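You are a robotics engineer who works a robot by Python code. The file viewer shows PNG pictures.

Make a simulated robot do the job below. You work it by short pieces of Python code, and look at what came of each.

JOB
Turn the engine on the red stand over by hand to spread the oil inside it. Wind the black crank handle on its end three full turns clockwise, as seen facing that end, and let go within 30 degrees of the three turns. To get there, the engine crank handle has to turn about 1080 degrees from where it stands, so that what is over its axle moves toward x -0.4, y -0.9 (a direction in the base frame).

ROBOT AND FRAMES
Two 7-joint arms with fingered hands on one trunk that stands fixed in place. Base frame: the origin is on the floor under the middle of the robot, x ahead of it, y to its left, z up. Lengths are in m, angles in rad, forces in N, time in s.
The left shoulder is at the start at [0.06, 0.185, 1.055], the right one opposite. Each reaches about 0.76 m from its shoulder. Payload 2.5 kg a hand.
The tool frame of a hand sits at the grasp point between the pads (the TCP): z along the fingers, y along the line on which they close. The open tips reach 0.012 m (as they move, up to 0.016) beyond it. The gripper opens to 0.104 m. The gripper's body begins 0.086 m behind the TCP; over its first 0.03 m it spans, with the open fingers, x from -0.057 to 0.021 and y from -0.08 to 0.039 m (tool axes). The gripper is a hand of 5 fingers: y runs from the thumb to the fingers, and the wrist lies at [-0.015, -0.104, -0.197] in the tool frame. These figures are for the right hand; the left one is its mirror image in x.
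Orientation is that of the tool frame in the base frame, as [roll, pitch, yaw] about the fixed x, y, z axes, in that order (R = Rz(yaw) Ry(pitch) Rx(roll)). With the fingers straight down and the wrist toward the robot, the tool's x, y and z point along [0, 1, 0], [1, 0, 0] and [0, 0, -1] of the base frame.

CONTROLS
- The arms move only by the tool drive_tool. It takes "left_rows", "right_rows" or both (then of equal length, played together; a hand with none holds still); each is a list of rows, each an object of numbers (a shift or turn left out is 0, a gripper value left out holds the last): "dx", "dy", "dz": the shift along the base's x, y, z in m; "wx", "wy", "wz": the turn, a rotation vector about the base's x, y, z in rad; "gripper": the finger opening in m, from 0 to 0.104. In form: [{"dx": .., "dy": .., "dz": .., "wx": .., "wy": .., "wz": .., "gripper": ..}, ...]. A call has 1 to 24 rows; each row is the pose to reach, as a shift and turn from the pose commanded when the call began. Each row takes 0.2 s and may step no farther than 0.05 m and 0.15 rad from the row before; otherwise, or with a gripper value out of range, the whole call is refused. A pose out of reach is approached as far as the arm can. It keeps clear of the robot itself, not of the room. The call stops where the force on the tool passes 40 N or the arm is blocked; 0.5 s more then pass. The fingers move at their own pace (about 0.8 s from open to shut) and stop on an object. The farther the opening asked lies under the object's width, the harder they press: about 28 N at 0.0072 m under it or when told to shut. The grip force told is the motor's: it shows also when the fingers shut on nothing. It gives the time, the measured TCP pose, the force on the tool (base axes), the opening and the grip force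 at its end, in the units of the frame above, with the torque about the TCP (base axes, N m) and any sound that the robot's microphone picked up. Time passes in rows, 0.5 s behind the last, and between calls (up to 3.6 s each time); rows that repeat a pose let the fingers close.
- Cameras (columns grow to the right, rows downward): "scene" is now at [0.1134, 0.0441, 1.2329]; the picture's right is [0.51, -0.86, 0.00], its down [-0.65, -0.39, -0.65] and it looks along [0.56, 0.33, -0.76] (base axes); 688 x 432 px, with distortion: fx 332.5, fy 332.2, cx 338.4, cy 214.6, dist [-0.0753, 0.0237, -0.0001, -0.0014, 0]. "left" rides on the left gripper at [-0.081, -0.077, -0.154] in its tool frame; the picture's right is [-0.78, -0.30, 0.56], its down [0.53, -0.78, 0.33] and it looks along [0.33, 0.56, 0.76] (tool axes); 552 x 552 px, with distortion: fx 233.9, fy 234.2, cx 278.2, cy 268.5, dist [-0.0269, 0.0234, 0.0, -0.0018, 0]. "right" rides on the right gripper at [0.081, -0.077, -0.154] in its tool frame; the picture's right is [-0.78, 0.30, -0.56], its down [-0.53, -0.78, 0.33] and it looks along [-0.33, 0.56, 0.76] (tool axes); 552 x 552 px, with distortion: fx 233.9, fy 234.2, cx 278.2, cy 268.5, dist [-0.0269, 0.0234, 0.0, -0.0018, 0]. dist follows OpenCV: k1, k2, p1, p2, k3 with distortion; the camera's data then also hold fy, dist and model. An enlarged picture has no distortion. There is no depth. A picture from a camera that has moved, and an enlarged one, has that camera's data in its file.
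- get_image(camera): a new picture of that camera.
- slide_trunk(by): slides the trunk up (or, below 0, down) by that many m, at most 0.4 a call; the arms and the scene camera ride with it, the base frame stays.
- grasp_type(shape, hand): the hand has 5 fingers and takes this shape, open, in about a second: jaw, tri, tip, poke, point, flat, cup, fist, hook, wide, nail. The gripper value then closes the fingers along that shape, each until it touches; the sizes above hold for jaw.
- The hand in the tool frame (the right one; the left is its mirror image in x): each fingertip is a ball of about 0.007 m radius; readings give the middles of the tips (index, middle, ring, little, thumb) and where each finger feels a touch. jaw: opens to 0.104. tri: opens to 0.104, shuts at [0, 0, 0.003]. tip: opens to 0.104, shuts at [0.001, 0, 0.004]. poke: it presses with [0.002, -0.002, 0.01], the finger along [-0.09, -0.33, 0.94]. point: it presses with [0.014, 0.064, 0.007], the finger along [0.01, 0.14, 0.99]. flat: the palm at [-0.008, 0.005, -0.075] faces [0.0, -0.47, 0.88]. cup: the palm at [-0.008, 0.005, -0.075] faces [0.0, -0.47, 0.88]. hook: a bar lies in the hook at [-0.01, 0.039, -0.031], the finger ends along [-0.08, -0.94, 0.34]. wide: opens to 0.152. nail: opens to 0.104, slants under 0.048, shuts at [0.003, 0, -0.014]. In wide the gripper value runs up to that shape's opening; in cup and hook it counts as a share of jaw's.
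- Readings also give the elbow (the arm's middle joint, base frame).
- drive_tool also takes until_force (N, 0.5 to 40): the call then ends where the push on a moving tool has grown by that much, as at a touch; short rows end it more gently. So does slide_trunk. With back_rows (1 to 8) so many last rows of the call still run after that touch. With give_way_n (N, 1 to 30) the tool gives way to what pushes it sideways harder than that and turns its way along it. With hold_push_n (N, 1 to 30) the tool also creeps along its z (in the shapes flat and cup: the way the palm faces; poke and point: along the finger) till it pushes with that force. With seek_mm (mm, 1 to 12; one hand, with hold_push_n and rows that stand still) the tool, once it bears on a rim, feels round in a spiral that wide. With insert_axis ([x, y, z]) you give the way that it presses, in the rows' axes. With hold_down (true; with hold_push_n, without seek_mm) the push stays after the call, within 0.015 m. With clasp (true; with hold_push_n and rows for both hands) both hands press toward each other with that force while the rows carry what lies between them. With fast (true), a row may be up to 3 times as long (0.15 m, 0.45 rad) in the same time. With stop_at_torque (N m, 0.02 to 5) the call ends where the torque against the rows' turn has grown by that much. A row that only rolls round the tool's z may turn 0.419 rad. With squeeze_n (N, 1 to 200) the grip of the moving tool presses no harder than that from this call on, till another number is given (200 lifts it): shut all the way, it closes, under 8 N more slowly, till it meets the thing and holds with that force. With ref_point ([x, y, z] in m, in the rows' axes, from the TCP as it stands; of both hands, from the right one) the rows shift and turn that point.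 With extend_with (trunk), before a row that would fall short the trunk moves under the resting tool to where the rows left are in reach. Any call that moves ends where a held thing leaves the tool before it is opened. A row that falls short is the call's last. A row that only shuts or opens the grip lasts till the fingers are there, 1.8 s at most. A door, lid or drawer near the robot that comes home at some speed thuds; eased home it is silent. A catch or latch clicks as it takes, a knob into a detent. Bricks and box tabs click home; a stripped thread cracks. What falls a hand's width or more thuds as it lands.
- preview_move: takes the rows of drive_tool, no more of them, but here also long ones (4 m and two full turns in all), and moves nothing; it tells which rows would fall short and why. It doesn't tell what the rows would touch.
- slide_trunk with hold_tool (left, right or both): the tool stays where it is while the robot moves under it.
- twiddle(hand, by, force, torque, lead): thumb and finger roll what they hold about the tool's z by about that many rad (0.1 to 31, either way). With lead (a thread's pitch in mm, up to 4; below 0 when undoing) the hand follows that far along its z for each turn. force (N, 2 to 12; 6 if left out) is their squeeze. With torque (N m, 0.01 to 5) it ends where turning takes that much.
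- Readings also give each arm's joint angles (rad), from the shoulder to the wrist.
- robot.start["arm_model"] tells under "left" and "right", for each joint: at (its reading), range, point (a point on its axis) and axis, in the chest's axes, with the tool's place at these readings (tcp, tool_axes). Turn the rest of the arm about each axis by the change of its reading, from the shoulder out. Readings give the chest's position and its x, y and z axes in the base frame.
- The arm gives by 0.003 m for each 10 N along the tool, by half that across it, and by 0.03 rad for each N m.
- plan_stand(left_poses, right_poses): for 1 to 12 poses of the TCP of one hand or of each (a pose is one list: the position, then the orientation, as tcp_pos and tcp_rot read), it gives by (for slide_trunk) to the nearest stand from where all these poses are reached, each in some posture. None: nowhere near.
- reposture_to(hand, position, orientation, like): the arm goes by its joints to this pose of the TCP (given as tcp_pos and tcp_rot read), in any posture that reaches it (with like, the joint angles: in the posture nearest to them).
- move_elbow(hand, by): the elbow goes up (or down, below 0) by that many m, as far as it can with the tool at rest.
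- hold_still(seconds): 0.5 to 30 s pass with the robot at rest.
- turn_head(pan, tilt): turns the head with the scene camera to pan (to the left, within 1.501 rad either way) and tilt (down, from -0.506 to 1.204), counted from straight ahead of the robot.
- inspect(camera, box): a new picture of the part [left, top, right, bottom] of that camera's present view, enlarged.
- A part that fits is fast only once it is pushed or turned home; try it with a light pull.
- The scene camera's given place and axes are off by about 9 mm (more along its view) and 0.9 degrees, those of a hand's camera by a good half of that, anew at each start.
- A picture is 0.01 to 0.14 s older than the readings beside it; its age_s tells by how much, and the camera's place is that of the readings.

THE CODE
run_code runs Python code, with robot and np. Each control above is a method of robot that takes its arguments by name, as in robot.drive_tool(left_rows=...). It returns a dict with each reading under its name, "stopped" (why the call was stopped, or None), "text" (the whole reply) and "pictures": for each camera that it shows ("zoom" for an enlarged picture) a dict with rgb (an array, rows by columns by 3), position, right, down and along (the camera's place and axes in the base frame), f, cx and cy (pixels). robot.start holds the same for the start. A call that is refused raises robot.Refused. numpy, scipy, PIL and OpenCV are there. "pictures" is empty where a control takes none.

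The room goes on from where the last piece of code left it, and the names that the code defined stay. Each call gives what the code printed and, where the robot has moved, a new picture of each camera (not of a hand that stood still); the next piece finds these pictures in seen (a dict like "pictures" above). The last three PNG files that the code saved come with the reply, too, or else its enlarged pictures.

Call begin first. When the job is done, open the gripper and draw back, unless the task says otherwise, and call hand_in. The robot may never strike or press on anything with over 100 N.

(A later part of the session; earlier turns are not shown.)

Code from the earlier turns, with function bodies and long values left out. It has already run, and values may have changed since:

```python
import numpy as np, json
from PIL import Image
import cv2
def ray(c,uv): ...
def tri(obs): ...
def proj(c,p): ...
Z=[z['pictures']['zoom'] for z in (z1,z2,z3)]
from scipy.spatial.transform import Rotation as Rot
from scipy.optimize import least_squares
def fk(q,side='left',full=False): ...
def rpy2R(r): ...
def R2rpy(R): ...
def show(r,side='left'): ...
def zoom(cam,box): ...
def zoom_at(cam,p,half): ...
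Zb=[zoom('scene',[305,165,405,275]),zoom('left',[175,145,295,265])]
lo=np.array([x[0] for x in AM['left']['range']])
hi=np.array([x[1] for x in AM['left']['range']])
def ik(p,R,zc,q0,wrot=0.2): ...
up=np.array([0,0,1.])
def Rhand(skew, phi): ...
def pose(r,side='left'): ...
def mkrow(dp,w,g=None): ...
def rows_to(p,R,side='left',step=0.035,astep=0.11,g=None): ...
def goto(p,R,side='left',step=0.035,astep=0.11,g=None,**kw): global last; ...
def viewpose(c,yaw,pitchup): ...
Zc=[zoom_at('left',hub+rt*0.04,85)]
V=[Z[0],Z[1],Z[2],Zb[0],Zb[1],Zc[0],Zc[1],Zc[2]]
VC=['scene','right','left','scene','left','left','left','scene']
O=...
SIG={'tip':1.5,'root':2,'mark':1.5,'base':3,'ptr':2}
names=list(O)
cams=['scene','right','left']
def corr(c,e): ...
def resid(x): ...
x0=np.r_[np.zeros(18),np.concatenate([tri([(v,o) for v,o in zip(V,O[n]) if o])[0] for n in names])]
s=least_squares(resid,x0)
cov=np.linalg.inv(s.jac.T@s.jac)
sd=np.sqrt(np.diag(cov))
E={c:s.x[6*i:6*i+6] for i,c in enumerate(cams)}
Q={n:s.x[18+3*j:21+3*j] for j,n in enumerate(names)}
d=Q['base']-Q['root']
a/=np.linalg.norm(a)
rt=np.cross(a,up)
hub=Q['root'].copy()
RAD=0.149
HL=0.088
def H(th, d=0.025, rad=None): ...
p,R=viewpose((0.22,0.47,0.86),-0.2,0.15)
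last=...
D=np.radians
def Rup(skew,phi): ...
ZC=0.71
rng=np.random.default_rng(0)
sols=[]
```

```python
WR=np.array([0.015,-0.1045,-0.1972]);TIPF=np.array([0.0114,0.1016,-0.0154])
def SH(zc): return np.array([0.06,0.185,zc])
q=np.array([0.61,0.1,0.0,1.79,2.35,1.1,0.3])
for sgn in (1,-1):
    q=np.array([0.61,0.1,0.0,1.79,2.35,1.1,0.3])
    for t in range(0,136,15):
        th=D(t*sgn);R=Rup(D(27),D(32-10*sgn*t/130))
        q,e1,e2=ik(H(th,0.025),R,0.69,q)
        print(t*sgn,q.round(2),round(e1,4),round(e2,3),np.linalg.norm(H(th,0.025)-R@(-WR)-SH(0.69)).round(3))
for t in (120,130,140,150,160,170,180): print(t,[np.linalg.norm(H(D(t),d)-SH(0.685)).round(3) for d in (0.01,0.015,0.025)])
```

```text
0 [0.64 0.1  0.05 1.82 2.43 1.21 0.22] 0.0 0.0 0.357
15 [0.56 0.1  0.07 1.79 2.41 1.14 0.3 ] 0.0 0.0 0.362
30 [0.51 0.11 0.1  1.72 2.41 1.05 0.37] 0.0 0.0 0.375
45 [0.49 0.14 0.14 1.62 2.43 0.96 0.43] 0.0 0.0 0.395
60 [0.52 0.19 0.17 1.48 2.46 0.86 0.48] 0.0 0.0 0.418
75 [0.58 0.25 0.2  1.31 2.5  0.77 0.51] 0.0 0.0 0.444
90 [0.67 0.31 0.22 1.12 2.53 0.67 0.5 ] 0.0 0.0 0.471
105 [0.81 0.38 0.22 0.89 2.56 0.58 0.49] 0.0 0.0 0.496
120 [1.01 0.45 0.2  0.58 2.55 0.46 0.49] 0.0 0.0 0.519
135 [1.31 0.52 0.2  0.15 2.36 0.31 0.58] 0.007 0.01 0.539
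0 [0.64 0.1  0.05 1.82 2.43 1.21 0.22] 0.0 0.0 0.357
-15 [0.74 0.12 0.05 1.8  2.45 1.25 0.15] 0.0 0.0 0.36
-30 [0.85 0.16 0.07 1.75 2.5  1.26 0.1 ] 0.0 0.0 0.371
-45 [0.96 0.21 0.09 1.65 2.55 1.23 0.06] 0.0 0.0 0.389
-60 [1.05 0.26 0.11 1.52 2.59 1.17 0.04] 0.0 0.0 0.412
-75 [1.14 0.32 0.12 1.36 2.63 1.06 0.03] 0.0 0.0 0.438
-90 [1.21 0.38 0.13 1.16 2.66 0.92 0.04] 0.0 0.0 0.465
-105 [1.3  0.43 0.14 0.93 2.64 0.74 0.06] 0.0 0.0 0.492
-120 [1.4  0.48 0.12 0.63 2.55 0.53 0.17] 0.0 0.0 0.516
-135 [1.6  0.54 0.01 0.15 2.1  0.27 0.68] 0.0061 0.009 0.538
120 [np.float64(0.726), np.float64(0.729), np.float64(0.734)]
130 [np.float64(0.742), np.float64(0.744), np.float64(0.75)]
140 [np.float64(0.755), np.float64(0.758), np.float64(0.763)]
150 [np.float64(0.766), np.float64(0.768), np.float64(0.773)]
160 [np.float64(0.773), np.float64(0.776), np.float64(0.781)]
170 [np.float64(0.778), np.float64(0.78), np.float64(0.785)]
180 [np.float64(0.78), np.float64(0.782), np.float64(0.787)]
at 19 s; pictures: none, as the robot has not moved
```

```python
Rt_=Rot.from_euler('z',0.35).as_matrix()@Rup(D(27),D(32))
pt_=np.array([0.36,0.62,0.74])
qt,e1,e2=ik(pt_,Rt_,0.804,np.array([0.4,0.4,0.3,1.7,2.3,1.0,0.3]));print(qt,e1,e2)
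qn=np.array(last['left_joint angles'])
for s_ in np.linspace(0,1,11):
    T,Rr,pp=fk(qn+(qt-qn)*s_,full=True);T=T+[0,0,0.804];print(round(s_,1),T,round((T-hub)@a,3),pp[3]+[0,0,0.804])
```

```text
[0.119  0.4078 0.7123 2.     2.7801 1.0405 0.224 ] 4.788223766238858e-08 3.784526304923073e-07
0.0 [0.3306 0.5433 0.7237] -0.345 [0.0407 0.4478 0.742 ]
0.1 [0.3762 0.5253 0.747 ] -0.296 [0.0371 0.4412 0.7196]
0.2 [0.4077 0.5104 0.7848] -0.261 [0.036  0.4327 0.6974]
0.3 [0.4225 0.5046 0.8299] -0.245 [0.0373 0.4223 0.6756]
0.4 [0.4207 0.5115 0.873 ] -0.25 [0.041  0.41   0.6547]
0.5 [0.4061 0.5317 0.9042] -0.271 [0.047  0.396  0.6349]
0.6 [0.3848 0.5617 0.9154] -0.303 [0.0551 0.3804 0.6167]
0.7 [0.3642 0.5947 0.9018] -0.335 [0.0651 0.3633 0.6003]
0.8 [0.351  0.6214 0.8639] -0.358 [0.0768 0.3448 0.5861]
0.9 [0.3496 0.6323 0.8069] -0.364 [0.0898 0.325  0.5742]
1.0 [0.36 0.62 0.74] -0.349 [0.1038 0.3041 0.5648]
at 19 s; pictures: none, as the robot has not moved
```

```python
last=robot.reposture_to(hand='left',position=pt_.tolist(),orientation=R2rpy(Rt_).tolist(),like=[0.12,0.3,0.6,2.0,2.6,1.0,0.15]);show(last)
last=robot.slide_trunk(by=-0.10);show(last)
R0=Rup(D(27),D(32))
pre=H(0,0.025)-R0[:,2]*0.07
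print(pre)
p1=np.array([0.43,0.42,0.65])
print(robot.preview_move(left_rows=rows_to(p1,R0))['text'])
```

```text
t 23.0 stop None | pos [0.3613, 0.6199, 0.7396] rot [-1.058, 0.243, -0.471] F [-0.3, 0.7, 0.2] T [-0.02, -0.01, -0.01] w 0.1029 0.1 q [-0.407, 2.304, -0.571, 1.997, 0.257, -1.241, -0.681] chest [0.0002, -0.0005, 0.8046]
t 24.8 stop None | pos [0.3612, 0.6192, 0.6407] rot [-1.06, 0.244, -0.473] F [-0.1, 0.2, 0.4] T [-0.01, -0.02, -0.03] w 0.1029 0.0 q [-0.419, 2.307, -0.569, 1.995, 0.257, -1.239, -0.668] chest [0.0012, -0.0006, 0.7076]
[0.5187 0.349  0.6517]
every row is in reach
left fingertips at the last pose, as now bent (base frame): [[0.439, 0.455, 0.603], [0.451, 0.444, 0.598], [0.459, 0.431, 0.592], [0.456, 0.408, 0.583], [0.418, 0.393, 0.7]]
at 25 s; pictures: scene, right, left
```

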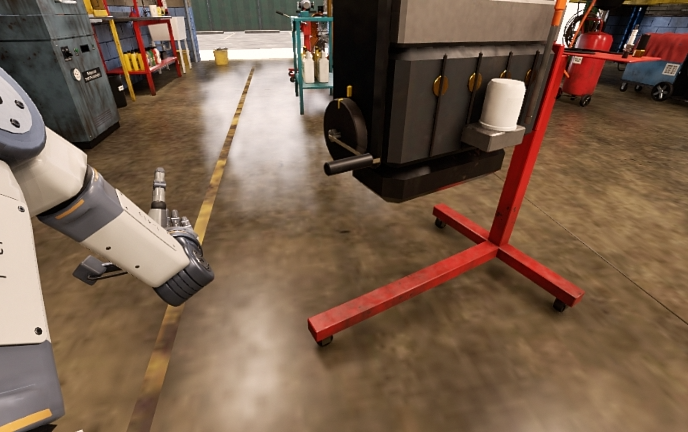

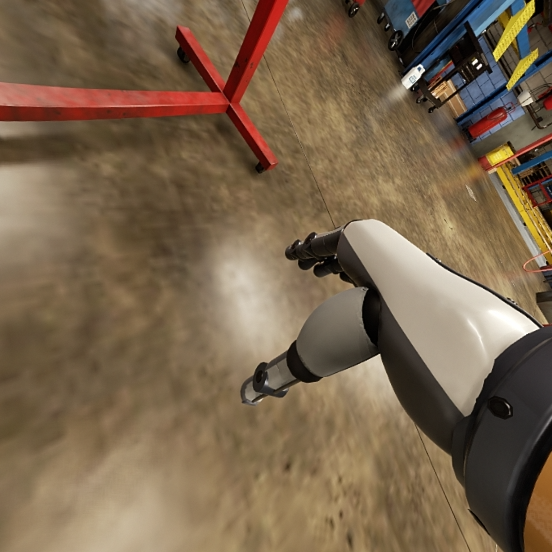

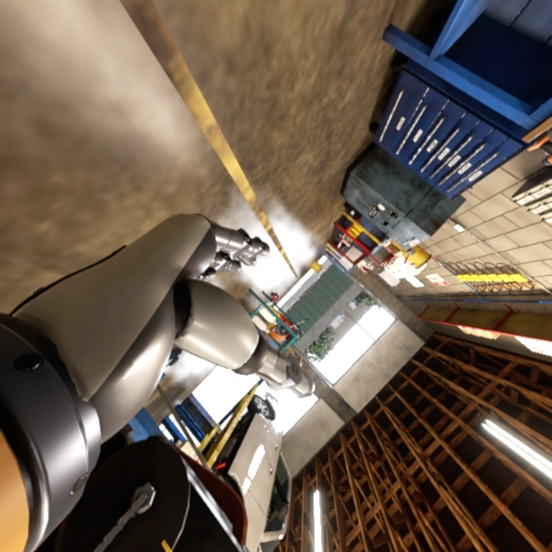

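```python
print(last['left_elbow'])
last=robot.move_elbow(hand='left',by=-0.35);show(last);print(last['left_elbow']);print(last['text'][:300])
```

```text
[0.1459, 0.3907, 0.8591]
t 28.6 stop None | pos [0.3594, 0.6204, 0.638] rot [-1.064, 0.245, -0.472] F [-0.8, 0.1, -1.3] T [0.04, -0.01, -0.01] w 0.1029 0.1 q [1.536, 1.792, -1.785, 2.007, -0.014, -1.335, -1.614] chest [-0.0005, 0.001, 0.6946]
[0.0194, 0.4511, 0.6917]
clock: 28.6
left_tcp_pos: [0.3594, 0.6204, 0.638]
left_tcp_rot: [-1.064, 0.245, -0.472]
left_wrist_force: [-0.8, 0.1, -1.3]
left_wrist_torque: [0.04, -0.01, -0.01]
left_grip_width: 0.1029
left_grasp_force: 0.1
left_shape: jaw
left_fingertips: [[-0.0057, 0.0581, 0.0038], [0.011, 0.0583, 0.0036], [0.0
at 29 s; pictures: scene
```

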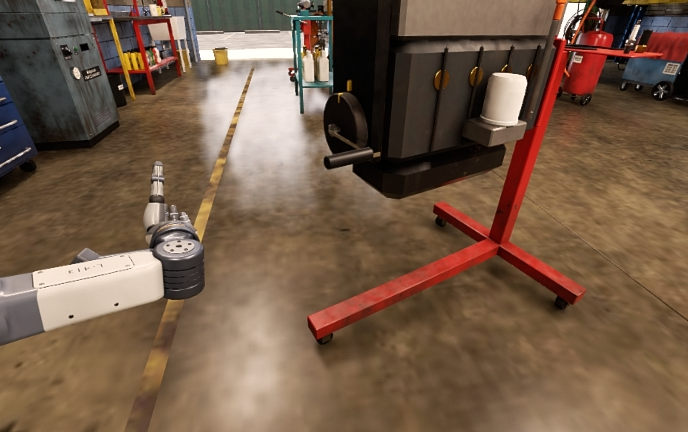

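```python
goto(np.array([0.47,0.36,0.64]),R0)
print(last['left_elbow'])
def rows_path(poses,g=None,side='left',base=None):
    p0,Rr=pose(last,side) if base is None else base
    return [mkrow(p-p0,Rot.from_matrix(R@Rr.T).as_rotvec(),g) for p,R in poses]
def jawpose(t,d=0.025,skew=27):
    return H(D(t),d),Rup(D(skew),D(32-10*t/130))
for sg in (1,-1):
    print(robot.preview_move(left_rows=rows_path([jawpose(sg*t) for t in list(range(0,121,10))+[125,130,135]]))['text'])
```

```text
t 30.7 stop None | pos [0.4713, 0.36, 0.6396] rot [-1.065, 0.243, -0.822] F [-0.9, -0.1, -0.1] T [-0.01, 0.0, -0.03] w 0.1029 0.0 q [1.482, 1.133, -1.752, 2.248, 0.009, -1.883, -1.58] chest [0.0003, -0.0001, 0.6985]
[0.1903, 0.423, 0.6828]
left hand would fall short: row 15, 16 (row 15: the arm is stretched; short by 0.004 m and 0.0 rad; no clear posture reaches the last pose from here; with extend_with the robot looks for a place from which the rows are in reach)
left fingertips at the last pose, as now bent (base frame): [[0.678, 0.643, 0.53], [0.69, 0.631, 0.527], [0.697, 0.617, 0.522], [0.694, 0.593, 0.517], [0.663, 0.598, 0.637]]
left hand would fall short: row 16 (row 16: the arm is stretched; short by 0.011 m and 0.0 rad; no clear posture reaches the last pose from here; with extend_with the robot looks for a place from which the rows are in reach)
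left fingertips at the last pose, as now bent (base frame): [[0.685, 0.658, 0.753], [0.697, 0.648, 0.748], [0.706, 0.636, 0.74], [0.703, 0.615, 0.727], [0.656, 0.581, 0.837]]
at 31 s; pictures: scene, left
```

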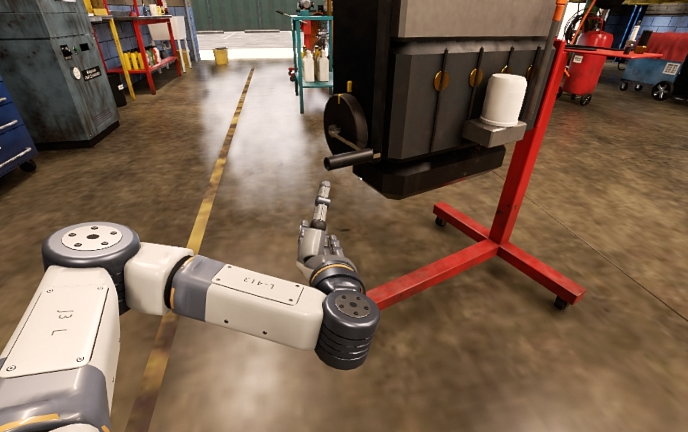

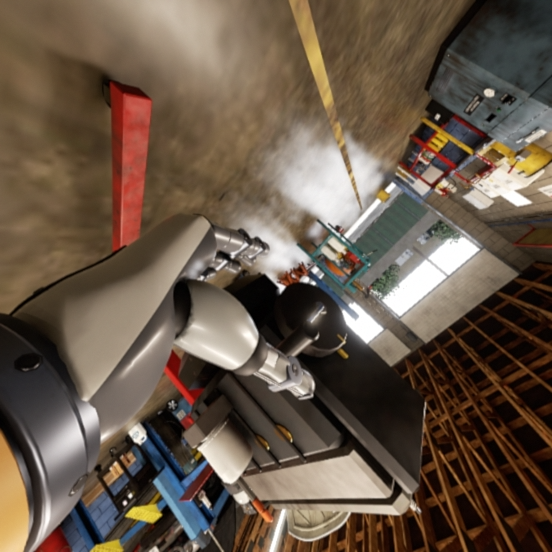

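```python
f_t=np.array([0,0.755,0.656]);f_t/=np.linalg.norm(f_t);n_t=np.array([0,-f_t[2],f_t[1]])
RH=0.0125;RF=0.008
def Rpad(skew,tilt):
    f=-rt*np.cos(skew)+a*np.sin(skew);n=up
    Rw=Rot.from_rotvec(a*tilt).as_matrix()@np.c_[f,n,np.cross(f,n)]
    return Rw@np.c_[f_t,n_t,np.cross(f_t,n_t)].T
def padpose(t,c=None,d=0.016,skew=27,k=0.7,gap=0.0,back=0.0):
    if c is None:c=0.02+0.012*min(1,((t-180)/55)**2)
    R=Rpad(D(skew),D(k*(t-180)))
    tip=H(D(t),d)-R@n_t*(RH+RF+gap)+R@f_t*(c-back)
    return tip-R@TIPF,R
for t in range(120,251,10):
    p,R=padpose(t);w=p+R@WR
    print(t,p,np.linalg.norm(w-SH(0.69)).round(4),w)
c=Zc[2];print('handle dia',np.hypot(341-326,386-338)/c['f']*np.dot(Q['tip']-c['position'],c['along']))
p,R=padpose(125)
goto(np.array([0.50,0.55,0.63]),R0)
print(robot.preview_move(left_rows=rows_path([padpose(t) for t in range(120,251,10)]))['text'])
```

```text
120 [0.6351 0.6212 0.6158] 0.5111 [0.4816 0.4739 0.6848]
130 [0.6392 0.6328 0.6337] 0.5152 [0.4829 0.4791 0.6782]
140 [0.6409 0.6406 0.6544] 0.5178 [0.4829 0.4833 0.6738]
150 [0.6416 0.6453 0.6761] 0.5206 [0.4833 0.4873 0.67  ]
160 [0.6413 0.6469 0.6983] 0.5234 [0.484  0.491  0.6669]
170 [0.64   0.6452 0.7206] 0.5261 [0.4848 0.4943 0.6643]
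180 [0.6376 0.6403 0.7425] 0.5286 [0.4858 0.497  0.6622]
190 [0.6343 0.6323 0.7636] 0.531 [0.487  0.4993 0.6604]
200 [0.63   0.6213 0.7833] 0.5332 [0.4884 0.501  0.6588]
210 [0.6249 0.6074 0.8013] 0.5352 [0.4898 0.5021 0.6574]
220 [0.619  0.5909 0.8171] 0.5369 [0.4915 0.5027 0.6559]
230 [0.6125 0.5721 0.8304] 0.5385 [0.4933 0.5028 0.6543]
240 [0.604  0.5504 0.8396] 0.5383 [0.4937 0.5015 0.6512]
250 [0.5934 0.5264 0.8433] 0.5365 [0.4927 0.4991 0.6455]
handle dia 0.024605691047184026
t 32.4 stop None | pos [0.4995, 0.5515, 0.6324] rot [-1.059, 0.242, -0.821] F [0.3, 0.2, -0.1] T [0.0, 0.03, 0.0] w 0.1029 0.0 q [1.443, 1.489, -1.703, 1.81, -0.052, -1.096, -1.6] chest [0.0003, -0.0001, 0.6986]
left hand would fall short: row 10, 11, 12, 13, 14 (row 10: the arm is stretched; short by 0.011 m and 0.052 rad; no clear posture reaches the last pose from here; it does with the tool turned by [0.0, 0.244, 0.07] rad about the base axes; with extend_with the robot looks for a place from which the rows are in reach)
left fingertips at the last pose, as now bent (base frame): [[0.63, 0.569, 0.853], [0.642, 0.559, 0.848], [0.653, 0.55, 0.839], [0.658, 0.543, 0.816], [0.553, 0.482, 0.841]]
at 32 s; pictures: scene, left
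```

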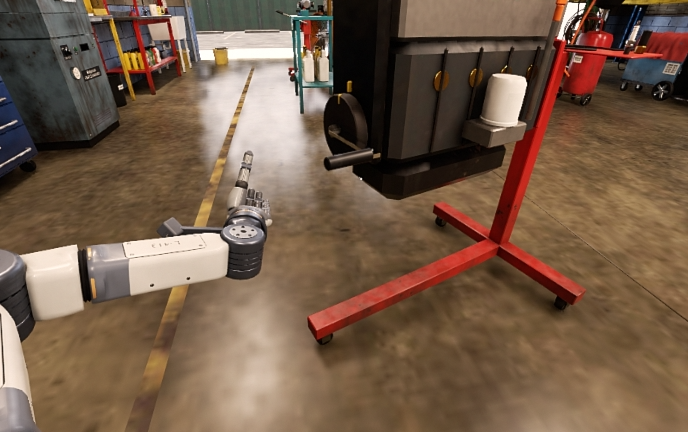

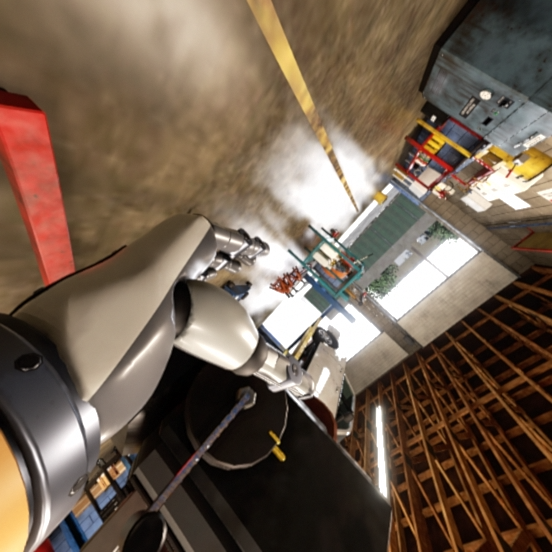

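```python
ZS=0.69
def padpose(t,d=0.016,skew=28,gap=0.0,back=0.0,cmax=0.034,wmax=0.527):
    tilt=0.7*(t-180) if t<180 else 0.55*(t-180)
    R=Rpad(D(skew),D(tilt))
    for c in np.arange(cmax,0.0,-0.0005):
        tip=H(D(t),d)-R@n_t*(RH+RF+gap)+R@f_t*c
        p=tip-R@TIPF
        if np.linalg.norm(p+R@WR-SH(ZS))<=wmax:break
    padpose.c=c
    return p-R@f_t*back,R
for t in range(110,251,10):
    p,R=padpose(t);w=p+R@WR
    print(t,p,np.linalg.norm(w-SH(0.69)).round(4),round(padpose.c,4))
print(robot.preview_move(left_rows=rows_path([padpose(t) for t in range(120,251,10)]))['text'])
```

```text
110 [0.6296 0.6073 0.6003] 0.5061 0.034
120 [0.6363 0.6225 0.6143] 0.5119 0.034
130 [0.6419 0.6353 0.6314] 0.5182 0.034
140 [0.6463 0.6452 0.651 ] 0.5244 0.034
150 [0.6465 0.6499 0.6737] 0.5269 0.0305
160 [0.644  0.6499 0.6973] 0.5269 0.0255
170 [0.6405 0.6466 0.7204] 0.5269 0.0215
180 [0.6361 0.6402 0.7425] 0.5269 0.0185
190 [0.6322 0.6326 0.7645] 0.5265 0.0175
200 [0.6287 0.6228 0.7854] 0.5266 0.019
210 [0.6251 0.6106 0.8051] 0.5267 0.0225
220 [0.6216 0.5963 0.8233] 0.5268 0.028
230 [0.6171 0.5791 0.8393] 0.5257 0.034
240 [0.6071 0.5563 0.8495] 0.5179 0.034
250 [0.5963 0.5318 0.8554] 0.5097 0.034
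every row is in reach
left fingertips at the last pose, as now bent (base frame): [[0.634, 0.575, 0.854], [0.646, 0.563, 0.85], [0.656, 0.554, 0.842], [0.659, 0.542, 0.82], [0.555, 0.488, 0.863]]
at 32 s; pictures: scene
```

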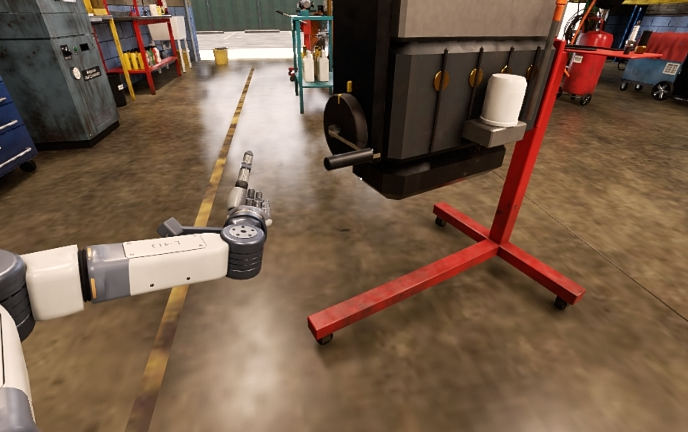

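```python
def err(r,p,R):
    pm,Rm=pose(r);return (pm-p).round(4),Rot.from_matrix(Rm@R.T).as_rotvec().round(3)
last=robot.grasp_type(shape='flat',hand='left')
p,R=padpose(125,back=0.06);goto(p,R)
p,R=padpose(125);goto(p,R);print(err(last,p,R))
for t0,t1 in [(125,150),(150,180)]:
    ps=[padpose(t) for t in np.arange(t0+5,t1+1,5)]
    last=robot.drive_tool(left_rows=rows_path(ps));show(last);print(t1,err(last,*ps[-1]))
print(last['left_fingertips'])
zz=zoom_at('scene',H(np.pi,0.02),50)
print(proj(corr(zz,E['scene']),H(np.pi,0)),proj(corr(zz,E['scene']),pose(last)[0]+pose(last)[1]@TIPF))
```

```text
t 35.0 stop None | pos [0.596, 0.6018, 0.6518] rot [-1.326, -0.297, -0.81] F [0.9, 0.6, -0.3] T [0.01, 0.03, 0.01] w 0.0 0.0 q [1.566, 1.183, -1.541, 1.164, 0.616, -0.728, -1.759] chest [-0.0009, 0.0014, 0.7029]
t 35.9 stop None | pos [0.6382, 0.6301, 0.6234] rot [-1.325, -0.294, -0.809] F [0.6, -0.9, -0.5] T [0.0, -0.02, 0.01] w 0.0 0.0 q [1.508, 0.935, -1.552, 0.658, 0.787, -0.483, -1.958] chest [-0.0009, 0.0014, 0.7029]
(array([-0.001 ,  0.0009,  0.0009]), array([ 0.004, -0.   ,  0.001]))
t 37.4 stop None | pos [0.6492, 0.6465, 0.674] rot [-1.045, -0.175, -0.879] F [-0.5, 0.7, -0.2] T [0.01, 0.0, 0.03] w 0.0 0.0 q [1.475, 0.817, -1.501, 0.394, 0.215, -0.255, -1.613] chest [-0.0009, 0.0014, 0.7029]
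150 (array([ 0.0027, -0.0034,  0.0003]), array([-0.006, -0.002, -0.004]))
t 39.0 stop None | pos [0.6358, 0.6437, 0.7439] rot [-0.718, 0.002, -0.901] F [0.2, -0.8, 0.5] T [-0.02, 0.01, 0.02] w 0.0 0.1 q [1.419, 0.824, -1.306, 0.38, -1.04, -0.328, -0.731] chest [-0.0009, 0.0014, 0.7029]
180 (array([-0.0003,  0.0035,  0.0014]), array([-0.   ,  0.003,  0.003]))
[[-0.0113, 0.093, -0.0211], [0.0108, 0.1066, -0.0194], [0.0329, 0.0978, -0.024], [0.0546, 0.0726, -0.0329], [-0.0396, 0.0565, -0.047]]
[324.0598 224.7506] [353.604 244.047]
at 39 s; pictures: scene, left, 061_zoom.png
```

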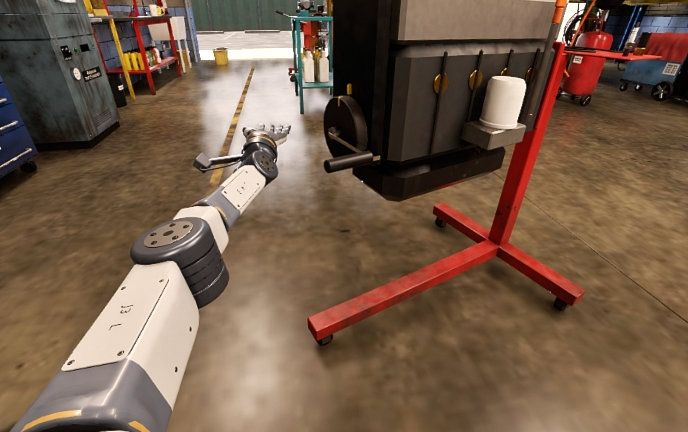

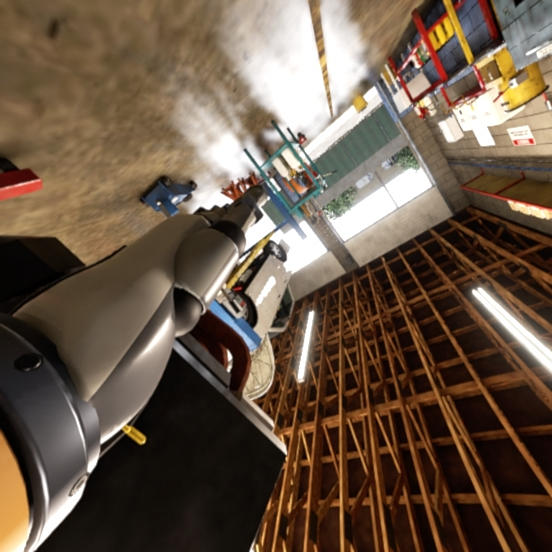

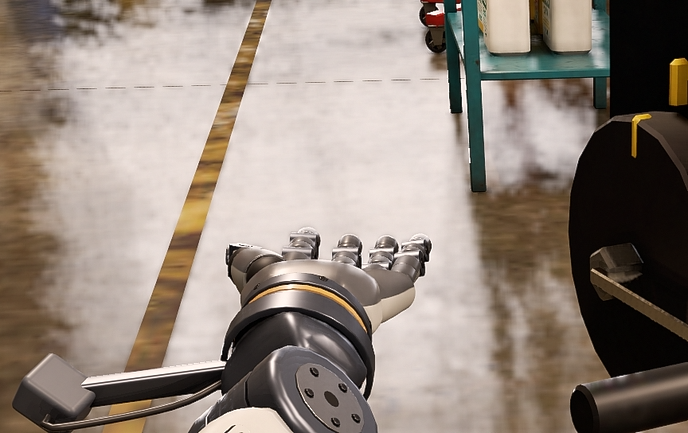

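```python
TIPF=np.array([0.011,0.106,-0.019])
for t0,t1 in [(180,210),(210,240)]:
    ps=[padpose(t) for t in np.arange(t0+5,t1+1,5)]
    last=robot.drive_tool(left_rows=rows_path(ps));show(last);print(t1,err(last,*ps[-1]))
print(last['left_fingertips'])
goto(np.array([0.51,0.52,0.72]),R0)
last=robot.grasp_type(shape='jaw',hand='left')
goto(np.array([0.48,0.40,0.67]),R0,g=0.07)
print(last['left_fingertips'])
```

```text
t 40.5 stop None | pos [0.6266, 0.6074, 0.8117] rot [-0.456, 0.138, -0.889] F [-0.2, -0.3, 0.0] T [-0.04, 0.03, 0.0] w 0.0 0.1 q [1.468, 0.845, -1.395, 0.442, -1.321, -0.524, -0.569] chest [-0.0009, 0.0014, 0.7029]
210 (array([ 0.0007, -0.0024,  0.0009]), array([ 0.006, -0.   , -0.003]))
t 42.3 stop None | pos [0.6029, 0.5537, 0.8537] rot [-0.193, 0.254, -0.83] F [-0.7, 0.3, -0.1] T [0.01, 0.03, 0.02] w 0.0 0.0 q [1.452, 0.941, -1.396, 0.677, -1.391, -0.745, -0.709] chest [-0.0009, 0.0014, 0.7029]
240 (array([-0.0025,  0.001 ,  0.0001]), array([-0.002, -0.004,  0.004]))
[[-0.0113, 0.093, -0.0211], [0.0108, 0.1066, -0.0194], [0.0329, 0.0978, -0.024], [0.0546, 0.0726, -0.0329], [-0.0396, 0.0565, -0.047]]
t 44.2 stop None | pos [0.5106, 0.5205, 0.7188] rot [-1.062, 0.246, -0.829] F [-0.7, 0.0, 0.4] T [0.03, -0.03, 0.0] w 0.0 0.0 q [1.312, 1.45, -1.257, 1.888, 0.159, -1.223, -1.937] chest [-0.0009, 0.0014, 0.7029]
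t 46.4 stop None | pos [0.4756, 0.3992, 0.6671] rot [-1.062, 0.243, -0.818] F [0.5, 0.2, 0.2] T [-0.04, 0.01, 0.0] w 0.0704 0.0 q [1.162, 1.264, -1.321, 2.222, -0.04, -1.723, -1.756] chest [0.0001, 0.0007, 0.707]
[[-0.006, 0.0418, 0.0046], [0.0109, 0.0423, 0.0042], [0.0283, 0.0429, 0.0003], [0.0432, 0.0445, -0.0125], [0.0001, -0.0426, 0.0031]]
at 46 s; pictures: scene, left
```

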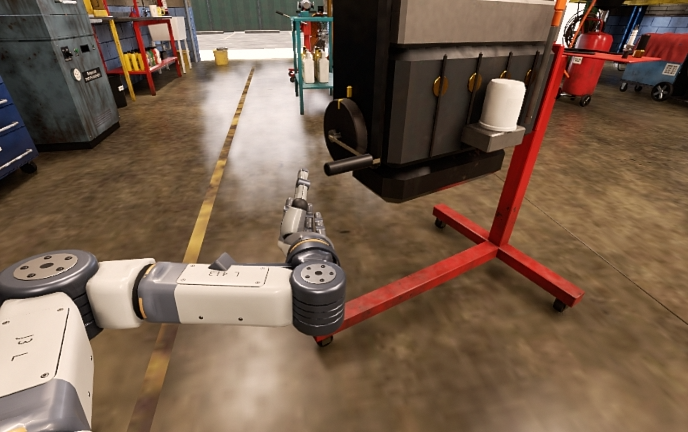

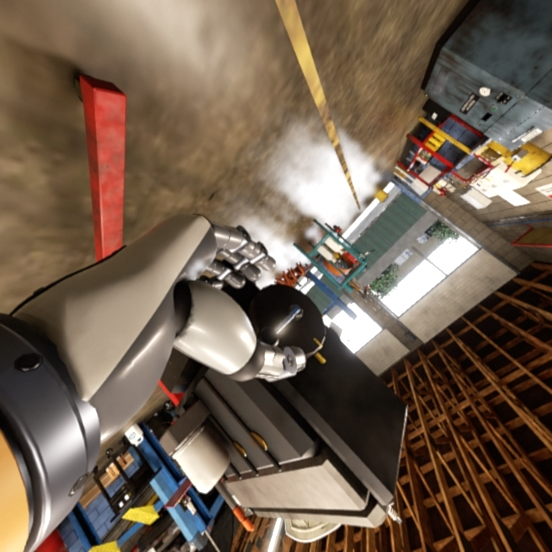

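```python
def jawpose(t,d=0.026,skew=25,depth=0.008,back=0.0,phi=None):
    R=Rup(D(skew),D(32-10*t/130 if phi is None else phi))
    return H(D(t),d)+R[:,2]*(depth-back),R
def overlay(z,cam,pts,name,lines=()):
    c=corr(z,E[cam]);im=np.ascontiguousarray(z['rgb']).copy()
    for p in pts:
        u,v=proj(c,p);cv2.circle(im,(int(round(u)),int(round(v))),3,(0,255,0),-1)
    for L in lines:
        uv=np.array([proj(c,p) for p in L]).round().astype(np.int32);cv2.polylines(im,[uv],False,(0,255,255),1)
    Image.fromarray(im).save(name)
def ring(c,r): return [c+r*(np.cos(t)*rt+np.sin(t)*up) for t in np.linspace(0,2*np.pi,40)]
def look(t,cams=('scene','left'),half={'scene':55,'left':110,'right':80}):
    out={}
    for cam in cams:
        z=zoom_at(cam,H(D(t),0.03),half[cam]);out[cam]=z
        overlay(z,cam,[H(D(t),0),hub],f'ov_{cam}.png',[ring(H(D(t),0),RH),ring(H(D(t),HL),RH)])
    return out
p,R=jawpose(0,back=0.07);goto(p,R)
p,R=jawpose(0,back=0.04);goto(p,R,step=0.015)
L0=look(0)
```

```text
t 47.5 stop None | pos [0.529, 0.349, 0.6562] rot [-1.054, 0.224, -0.787] F [-0.3, 0.5, -1.1] T [-0.01, 0.04, 0.0] w 0.0705 0.0 q [1.189, 0.939, -1.339, 1.97, -0.11, -1.813, -1.778] chest [0.0001, 0.0007, 0.707]
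t 48.3 stop None | pos [0.5489, 0.37, 0.6703] rot [-1.053, 0.225, -0.797] F [-0.2, 0.5, 0.4] T [-0.01, -0.01, -0.01] w 0.0705 0.1 q [1.22, 0.963, -1.311, 1.892, -0.073, -1.705, -1.813] chest [0.0001, 0.0007, 0.707]
at 48 s; pictures: scene, left, ov_scene.png, ov_left.png
```

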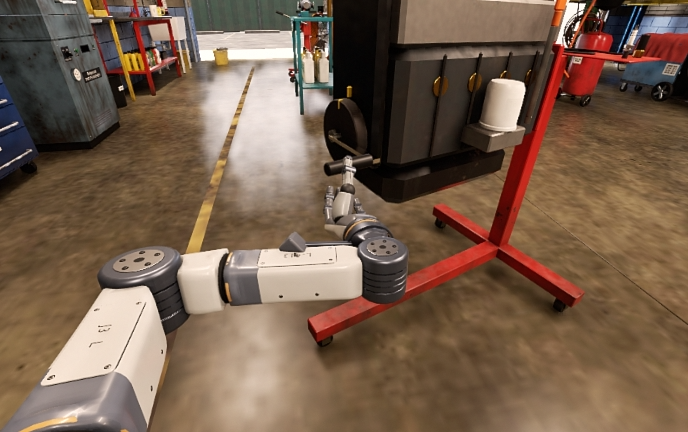

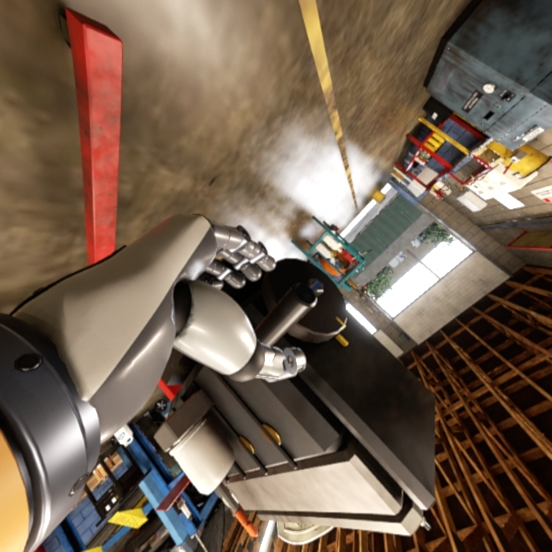

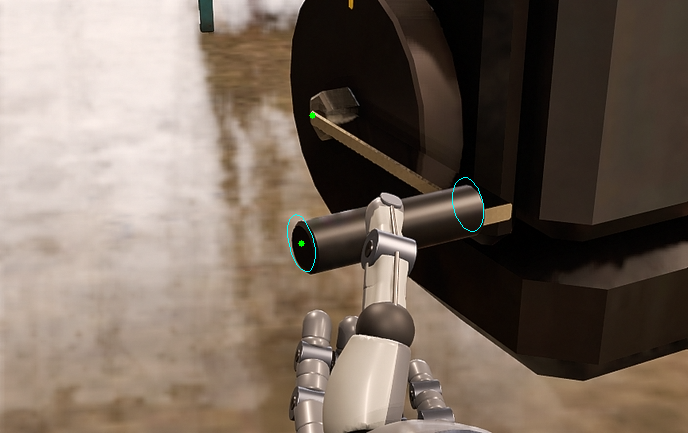

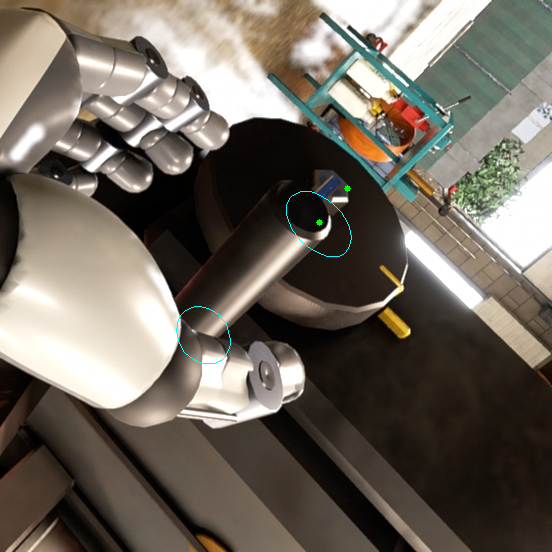

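```python
zl=zoom('left',[280,255,370,355]);zs=zoom('scene',[310,75,390,185])
```

```text
at 48 s; pictures: 076_zoom.png, 077_zoom.png
```

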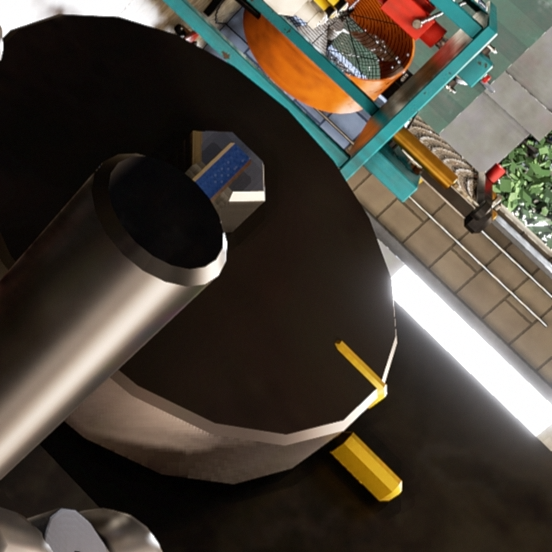

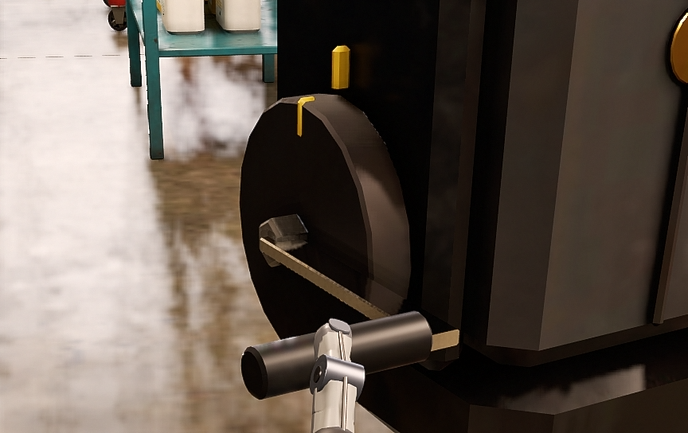

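```python
V+= [zl,zs];VC+=['left','scene']
O['tip']+=[(167,212),(253,374)];O['root']+=[(243,152),(262,244)];O['mark']+=[(338,343),(299,135)];O['base']+=[None,(420,337)];O['ptr']+=[(392,490),(341,48)]
SIG={'tip':2,'root':2.5,'mark':2,'base':3.5,'ptr':2.5}
s=least_squares(resid,s.x);print(np.sqrt(np.mean(s.fun**2)),np.abs(s.fun).max())
cov=np.linalg.inv(s.jac.T@s.jac);sd=np.sqrt(np.diag(cov))
E={c:s.x[6*i:6*i+6] for i,c in enumerate(cams)};print(E)
Q={n:s.x[18+3*j:21+3*j] for j,n in enumerate(names)}
for j,n in enumerate(names):print(n,Q[n],sd[18+3*j:21+3*j])
d=Q['base']-Q['tip'];print('axis',d/np.linalg.norm(d),np.linalg.norm(d))
d=Q['base']-Q['root'];print('arm',d,np.linalg.norm(d),d@a,d@rt, np.degrees(np.arctan2(d[1],d[0])))
print((Q['mark']-Q['root'])@rt,(Q['ptr']-Q['root'])@rt,(Q['tip']-Q['root'])@rt)
print(s.fun.round(1))
```

```text
0.6679354799403793 2.335743362932096
{'scene': array([-0.0057, -0.0076,  0.0164, -0.0059, -0.0024, -0.0047]), 'right': array([-0.0002,  0.002 ,  0.0017, -0.0043,  0.0011, -0.0043]), 'left': array([ 0.0033,  0.0041,  0.0019, -0.0073,  0.0016,  0.005 ])}
tip [0.5474 0.3954 0.6802] [0.0009 0.0005 0.0007]
root [0.6876 0.496  0.6809] [0.0013 0.0008 0.0008]
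mark [0.7092 0.4862 0.7373] [0.0011 0.0007 0.0008]
base [0.6282 0.3579 0.6805] [0.0014 0.0008 0.0012]
ptr [0.7319 0.4758 0.7791] [0.0013 0.0008 0.0009]
axis [ 0.907  -0.4211  0.0027] 0.08902978443299757
arm [-0.0594 -0.1381 -0.0004] 0.1503521849882774 0.0013209360575466456 0.15034584151223773 -113.26708899725466
0.0002935668019207399 0.0005942110139654576 0.14858844170793853
[ 0.4  0.7 -0.2  0.4 -1.1 -0.2 -0.2 -0.1 -0.1  0.   0.3 -0.2  0.2  0.
 -0.2 -0.3 -0.4 -0.  -0.5 -0.8  0.3  0.5  0.   0.8 -0.4 -0.6  1.  -0.1
 -0.7 -0.8  0.3  1.6 -0.4 -0.3  0.4  0.7 -0.1 -0.1  0.6  0.5 -0.2 -0.5
 -0.9 -0.4  0.   0.1  0.6 -0.2  0.1 -1.5  0.9  1.1  0.2  0.1  0.7 -0.2
 -0.   0.1  0.6 -0.1  0.4 -0.4 -0.4  0.5  0.3 -0.4  0.6  1.1  0.1 -0.6
  0.5  0.3  0.2 -0.2 -0.2 -0.8  0.2  0.4  0.2  0.2 -1.4  0.1  0.1  0.2
 -0.3  0.5 -0.  -1.3  0.2  0.3 -0.   0.1 -0.1  0.1 -0.4  0.6 -1.4 -1.9
  2.3 -0.7 -0.3 -0.5 -0.1  0.9  0.4 -0.9  0.2 -0.9  1.5  1.9  0.5 -1.5
  0.3  1. ]
at 48 s; pictures: none, as the robot has not moved
```

```python
ya=D(-23.7);a=np.array([np.cos(ya),np.sin(ya),0]);rt=np.cross(a,up)
hub=np.array([0.6876,0.496,0.6807]);RAD=0.150;HL=0.089
print(H(0,0),H(0,HL))
p,R=jawpose(0);goto(p,R,step=0.01,until_force=6)
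print(err(last,p,R))
last=robot.drive_tool(left_rows=[{'gripper':0.04}]*2)
last=robot.drive_tool(left_rows=[{'gripper':0.0}]*4,squeeze_n=20);print(last['text'])
L0=look(0)
```

```text
[0.5458 0.3944 0.6807] [0.6273 0.3587 0.6807]
t 50.0 stop None | pos [0.5755, 0.3889, 0.6856] rot [-1.063, 0.226, -0.791] F [-0.2, -0.3, -0.4] T [-0.01, 0.0, 0.01] w 0.0705 0.1 q [1.267, 0.937, -1.283, 1.752, -0.037, -1.604, -1.866] chest [0.0001, 0.0007, 0.707]
(array([0.0003, 0.0007, 0.0011]), array([-0.005,  0.005,  0.001]))
clock: 53.5
left_tcp_pos: [0.5778, 0.3897, 0.6874]
left_tcp_rot: [-1.061, 0.229, -0.79]
left_wrist_force: [2.9, 3.1, 1.9]
left_mean force: [0.84, 1.14, 0.63]
left_wrist_torque: [0.08, 0.09, -0.01]
left_grip_width: 0.0131
left_grasp_force: 20.1
left_shape: jaw
left_fingertips: [[-0.006, 0.0094, 0.0039], [0.0097, 0.0144, 0.0037], [0.0287, 0.0165, -0.0003], [0.0429, 0.0106, -0.0124], [-0.0011, -0.012, 0.002]]
left_touch: [[-0.0047, 0.0111, -0.0059], [0.0105, 0.0109, 0.0013], [0.0286, 0.0126, -0.0001], -, [-0.0003, -0.0092, -0.0038]]
left_joint angles: [1.271, 0.937, -1.281, 1.747, -0.037, -1.599, -1.871]
left_elbow: [0.2286, 0.389, 0.6609]
right_tcp_pos: [0.3545, -0.1396, 0.6283]
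right_tcp_rot: [-3.141, 0.0, 1.571]
right_wrist_force: [0.1, 0.5, -0.3]
right_mean force: [0.16, -0.02, 0.21]
right_wrist_torque: [0.0, -0.01, -0.03]
right_grip_width: 0.1039
right_grasp_force: 0.0
right_shape: jaw
right_fingertips: [[0.0062, 0.0581, 0.0031], [-0.0108, 0.059, 0.003], [-0.0283, 0.0585, 0.0003], [-0.0433, 0.0571, -0.0194], [0.0003, -0.0596, 0.0024]]
right_joint angles: [1.951, 1.025, -1.388, 2.416, -1.695, 1.644, -1.766]
right_elbow: [0.2048, -0.4042, 0.7707]
left joints allow a turn about the tool's z of: [1.745, -4.363]
trunk travel left (down, up): [-0.103, 0.837]
chest position: [0.0001, 0.0007, 0.707]
chest axes: [[1.0, 0.0, 0.0], [0.0, 1.0, 0.0], [0.0, 0.0, 1.0]]
head pan, tilt: [0.62, 0.55]
at 54 s; pictures: scene, left, ov_scene.png, ov_left.png
```

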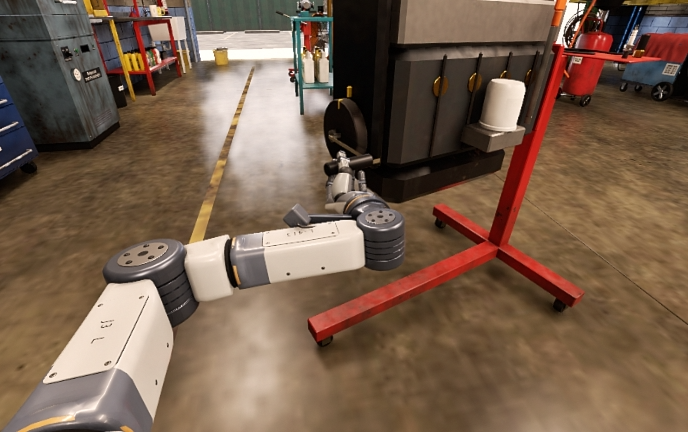

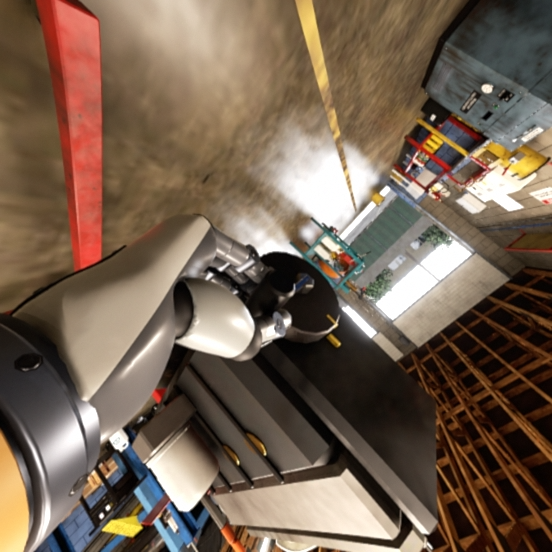

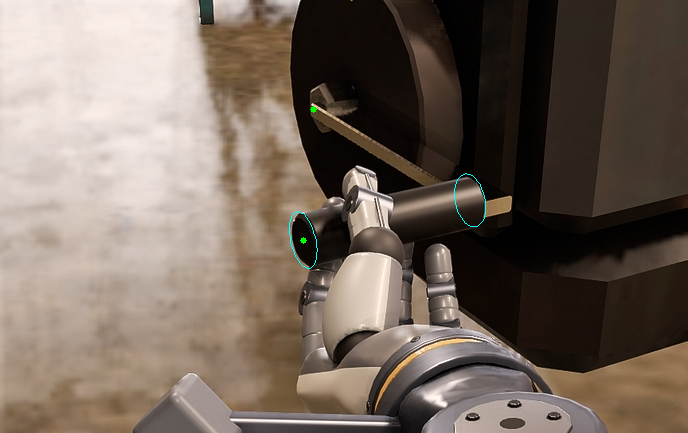

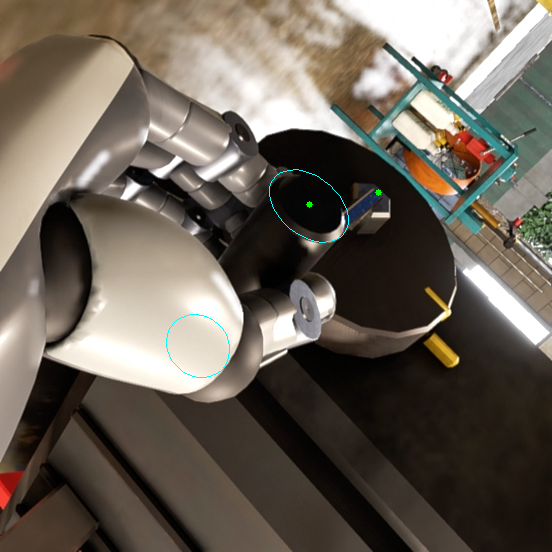

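```python
CMD=jawpose(0)
LOG=[]
def tang(t): return -np.sin(D(t))*rt-np.cos(D(t))*up
def radial(t): return np.cos(D(t))*rt-np.sin(D(t))*up
def report(t,r,ref):
    F=np.array(r.get('left_mean force',r['left_wrist_force']));e=pose(r)[0]-ref[0]
    print(f"th {t:.0f} stop {r['stopped']} F tan {F@tang(t):.1f} rad {F@radial(t):.1f} ax {F@a:.1f} | Ta {np.array(r['left_wrist_torque'])@a:.2f} | err mm tan {1e3*e@tang(t):.1f} rad {1e3*e@radial(t):.1f} ax {1e3*e@a:.1f} rot {err(r,*ref)[1]} | w {r['left_grip_width']} zc {r['chest position'][2]}")
    print('    touch',r.get('left_touch'), [l for l in r['text'].split('\n') if 'sound' in l or 'heard' in l])
    LOG.append((t,F@tang(t),F@radial(t),F@a))
def run(poses,t,g=None,**kw):
    global last,CMD
    last=robot.drive_tool(left_rows=rows_path(poses,g,base=CMD),**kw)
    CMD=poses[-1] if not last['stopped'] else pose(last)
    report(t,last,poses[-1]);return last['stopped']
for t0 in (0,5,10,20):
    t1=t0+(5 if t0<10 else 10)
    if run([jawpose(t) for t in np.arange(t0+1.25,t1+.1,1.25)],t1):break
L0=look(t1)
```

```text
th 5 stop None F tan -15.7 rad -5.2 ax 1.7 | Ta -0.06 | err mm tan -11.9 rad -4.1 ax 1.0 rot [ 0.007 -0.016  0.003] | w 0.012 zc 0.7091
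    touch [[-0.0062, 0.0081, -0.0049], [0.0108, 0.0076, 0.0008], [0.027, 0.0098, -0.0001], None, [-0.0003, -0.0112, -0.004]] []
th 10 stop None F tan -18.0 rad -5.8 ax -0.3 | Ta -0.02 | err mm tan -13.3 rad -4.0 ax 1.4 rot [ 0.007 -0.022  0.003] | w 0.012 zc 0.7089
    touch [[-0.0064, 0.0063, -0.0052], [0.0117, 0.0087, -0.0005], [0.0266, 0.0088, -0.0002], None, [-0.0001, -0.0136, -0.0034]] []
th 20 stop None F tan -17.7 rad -8.4 ax 1.3 | Ta -0.10 | err mm tan -13.4 rad -6.4 ax 0.6 rot [ 0.004 -0.015  0.004] | w 0.0119 zc 0.7089
    touch [[-0.0061, 0.0045, -0.0053], [0.0124, 0.0065, -0.0014], [0.0267, 0.009, -0.0002], None, [0.0001, -0.0139, -0.0091]] []
th 30 stop None F tan -18.0 rad -7.8 ax 0.2 | Ta -0.11 | err mm tan -12.6 rad -5.8 ax 1.8 rot [ 0.004 -0.015  0.003] | w 0.0119 zc 0.7089
    touch [[-0.0059, 0.0044, -0.0078], [0.0116, 0.006, -0.002], [0.0275, 0.0076, -0.0008], None, [0.0005, -0.0141, -0.0077]] []
at 59 s; pictures: scene, left, ov_scene.png, ov_left.png
```

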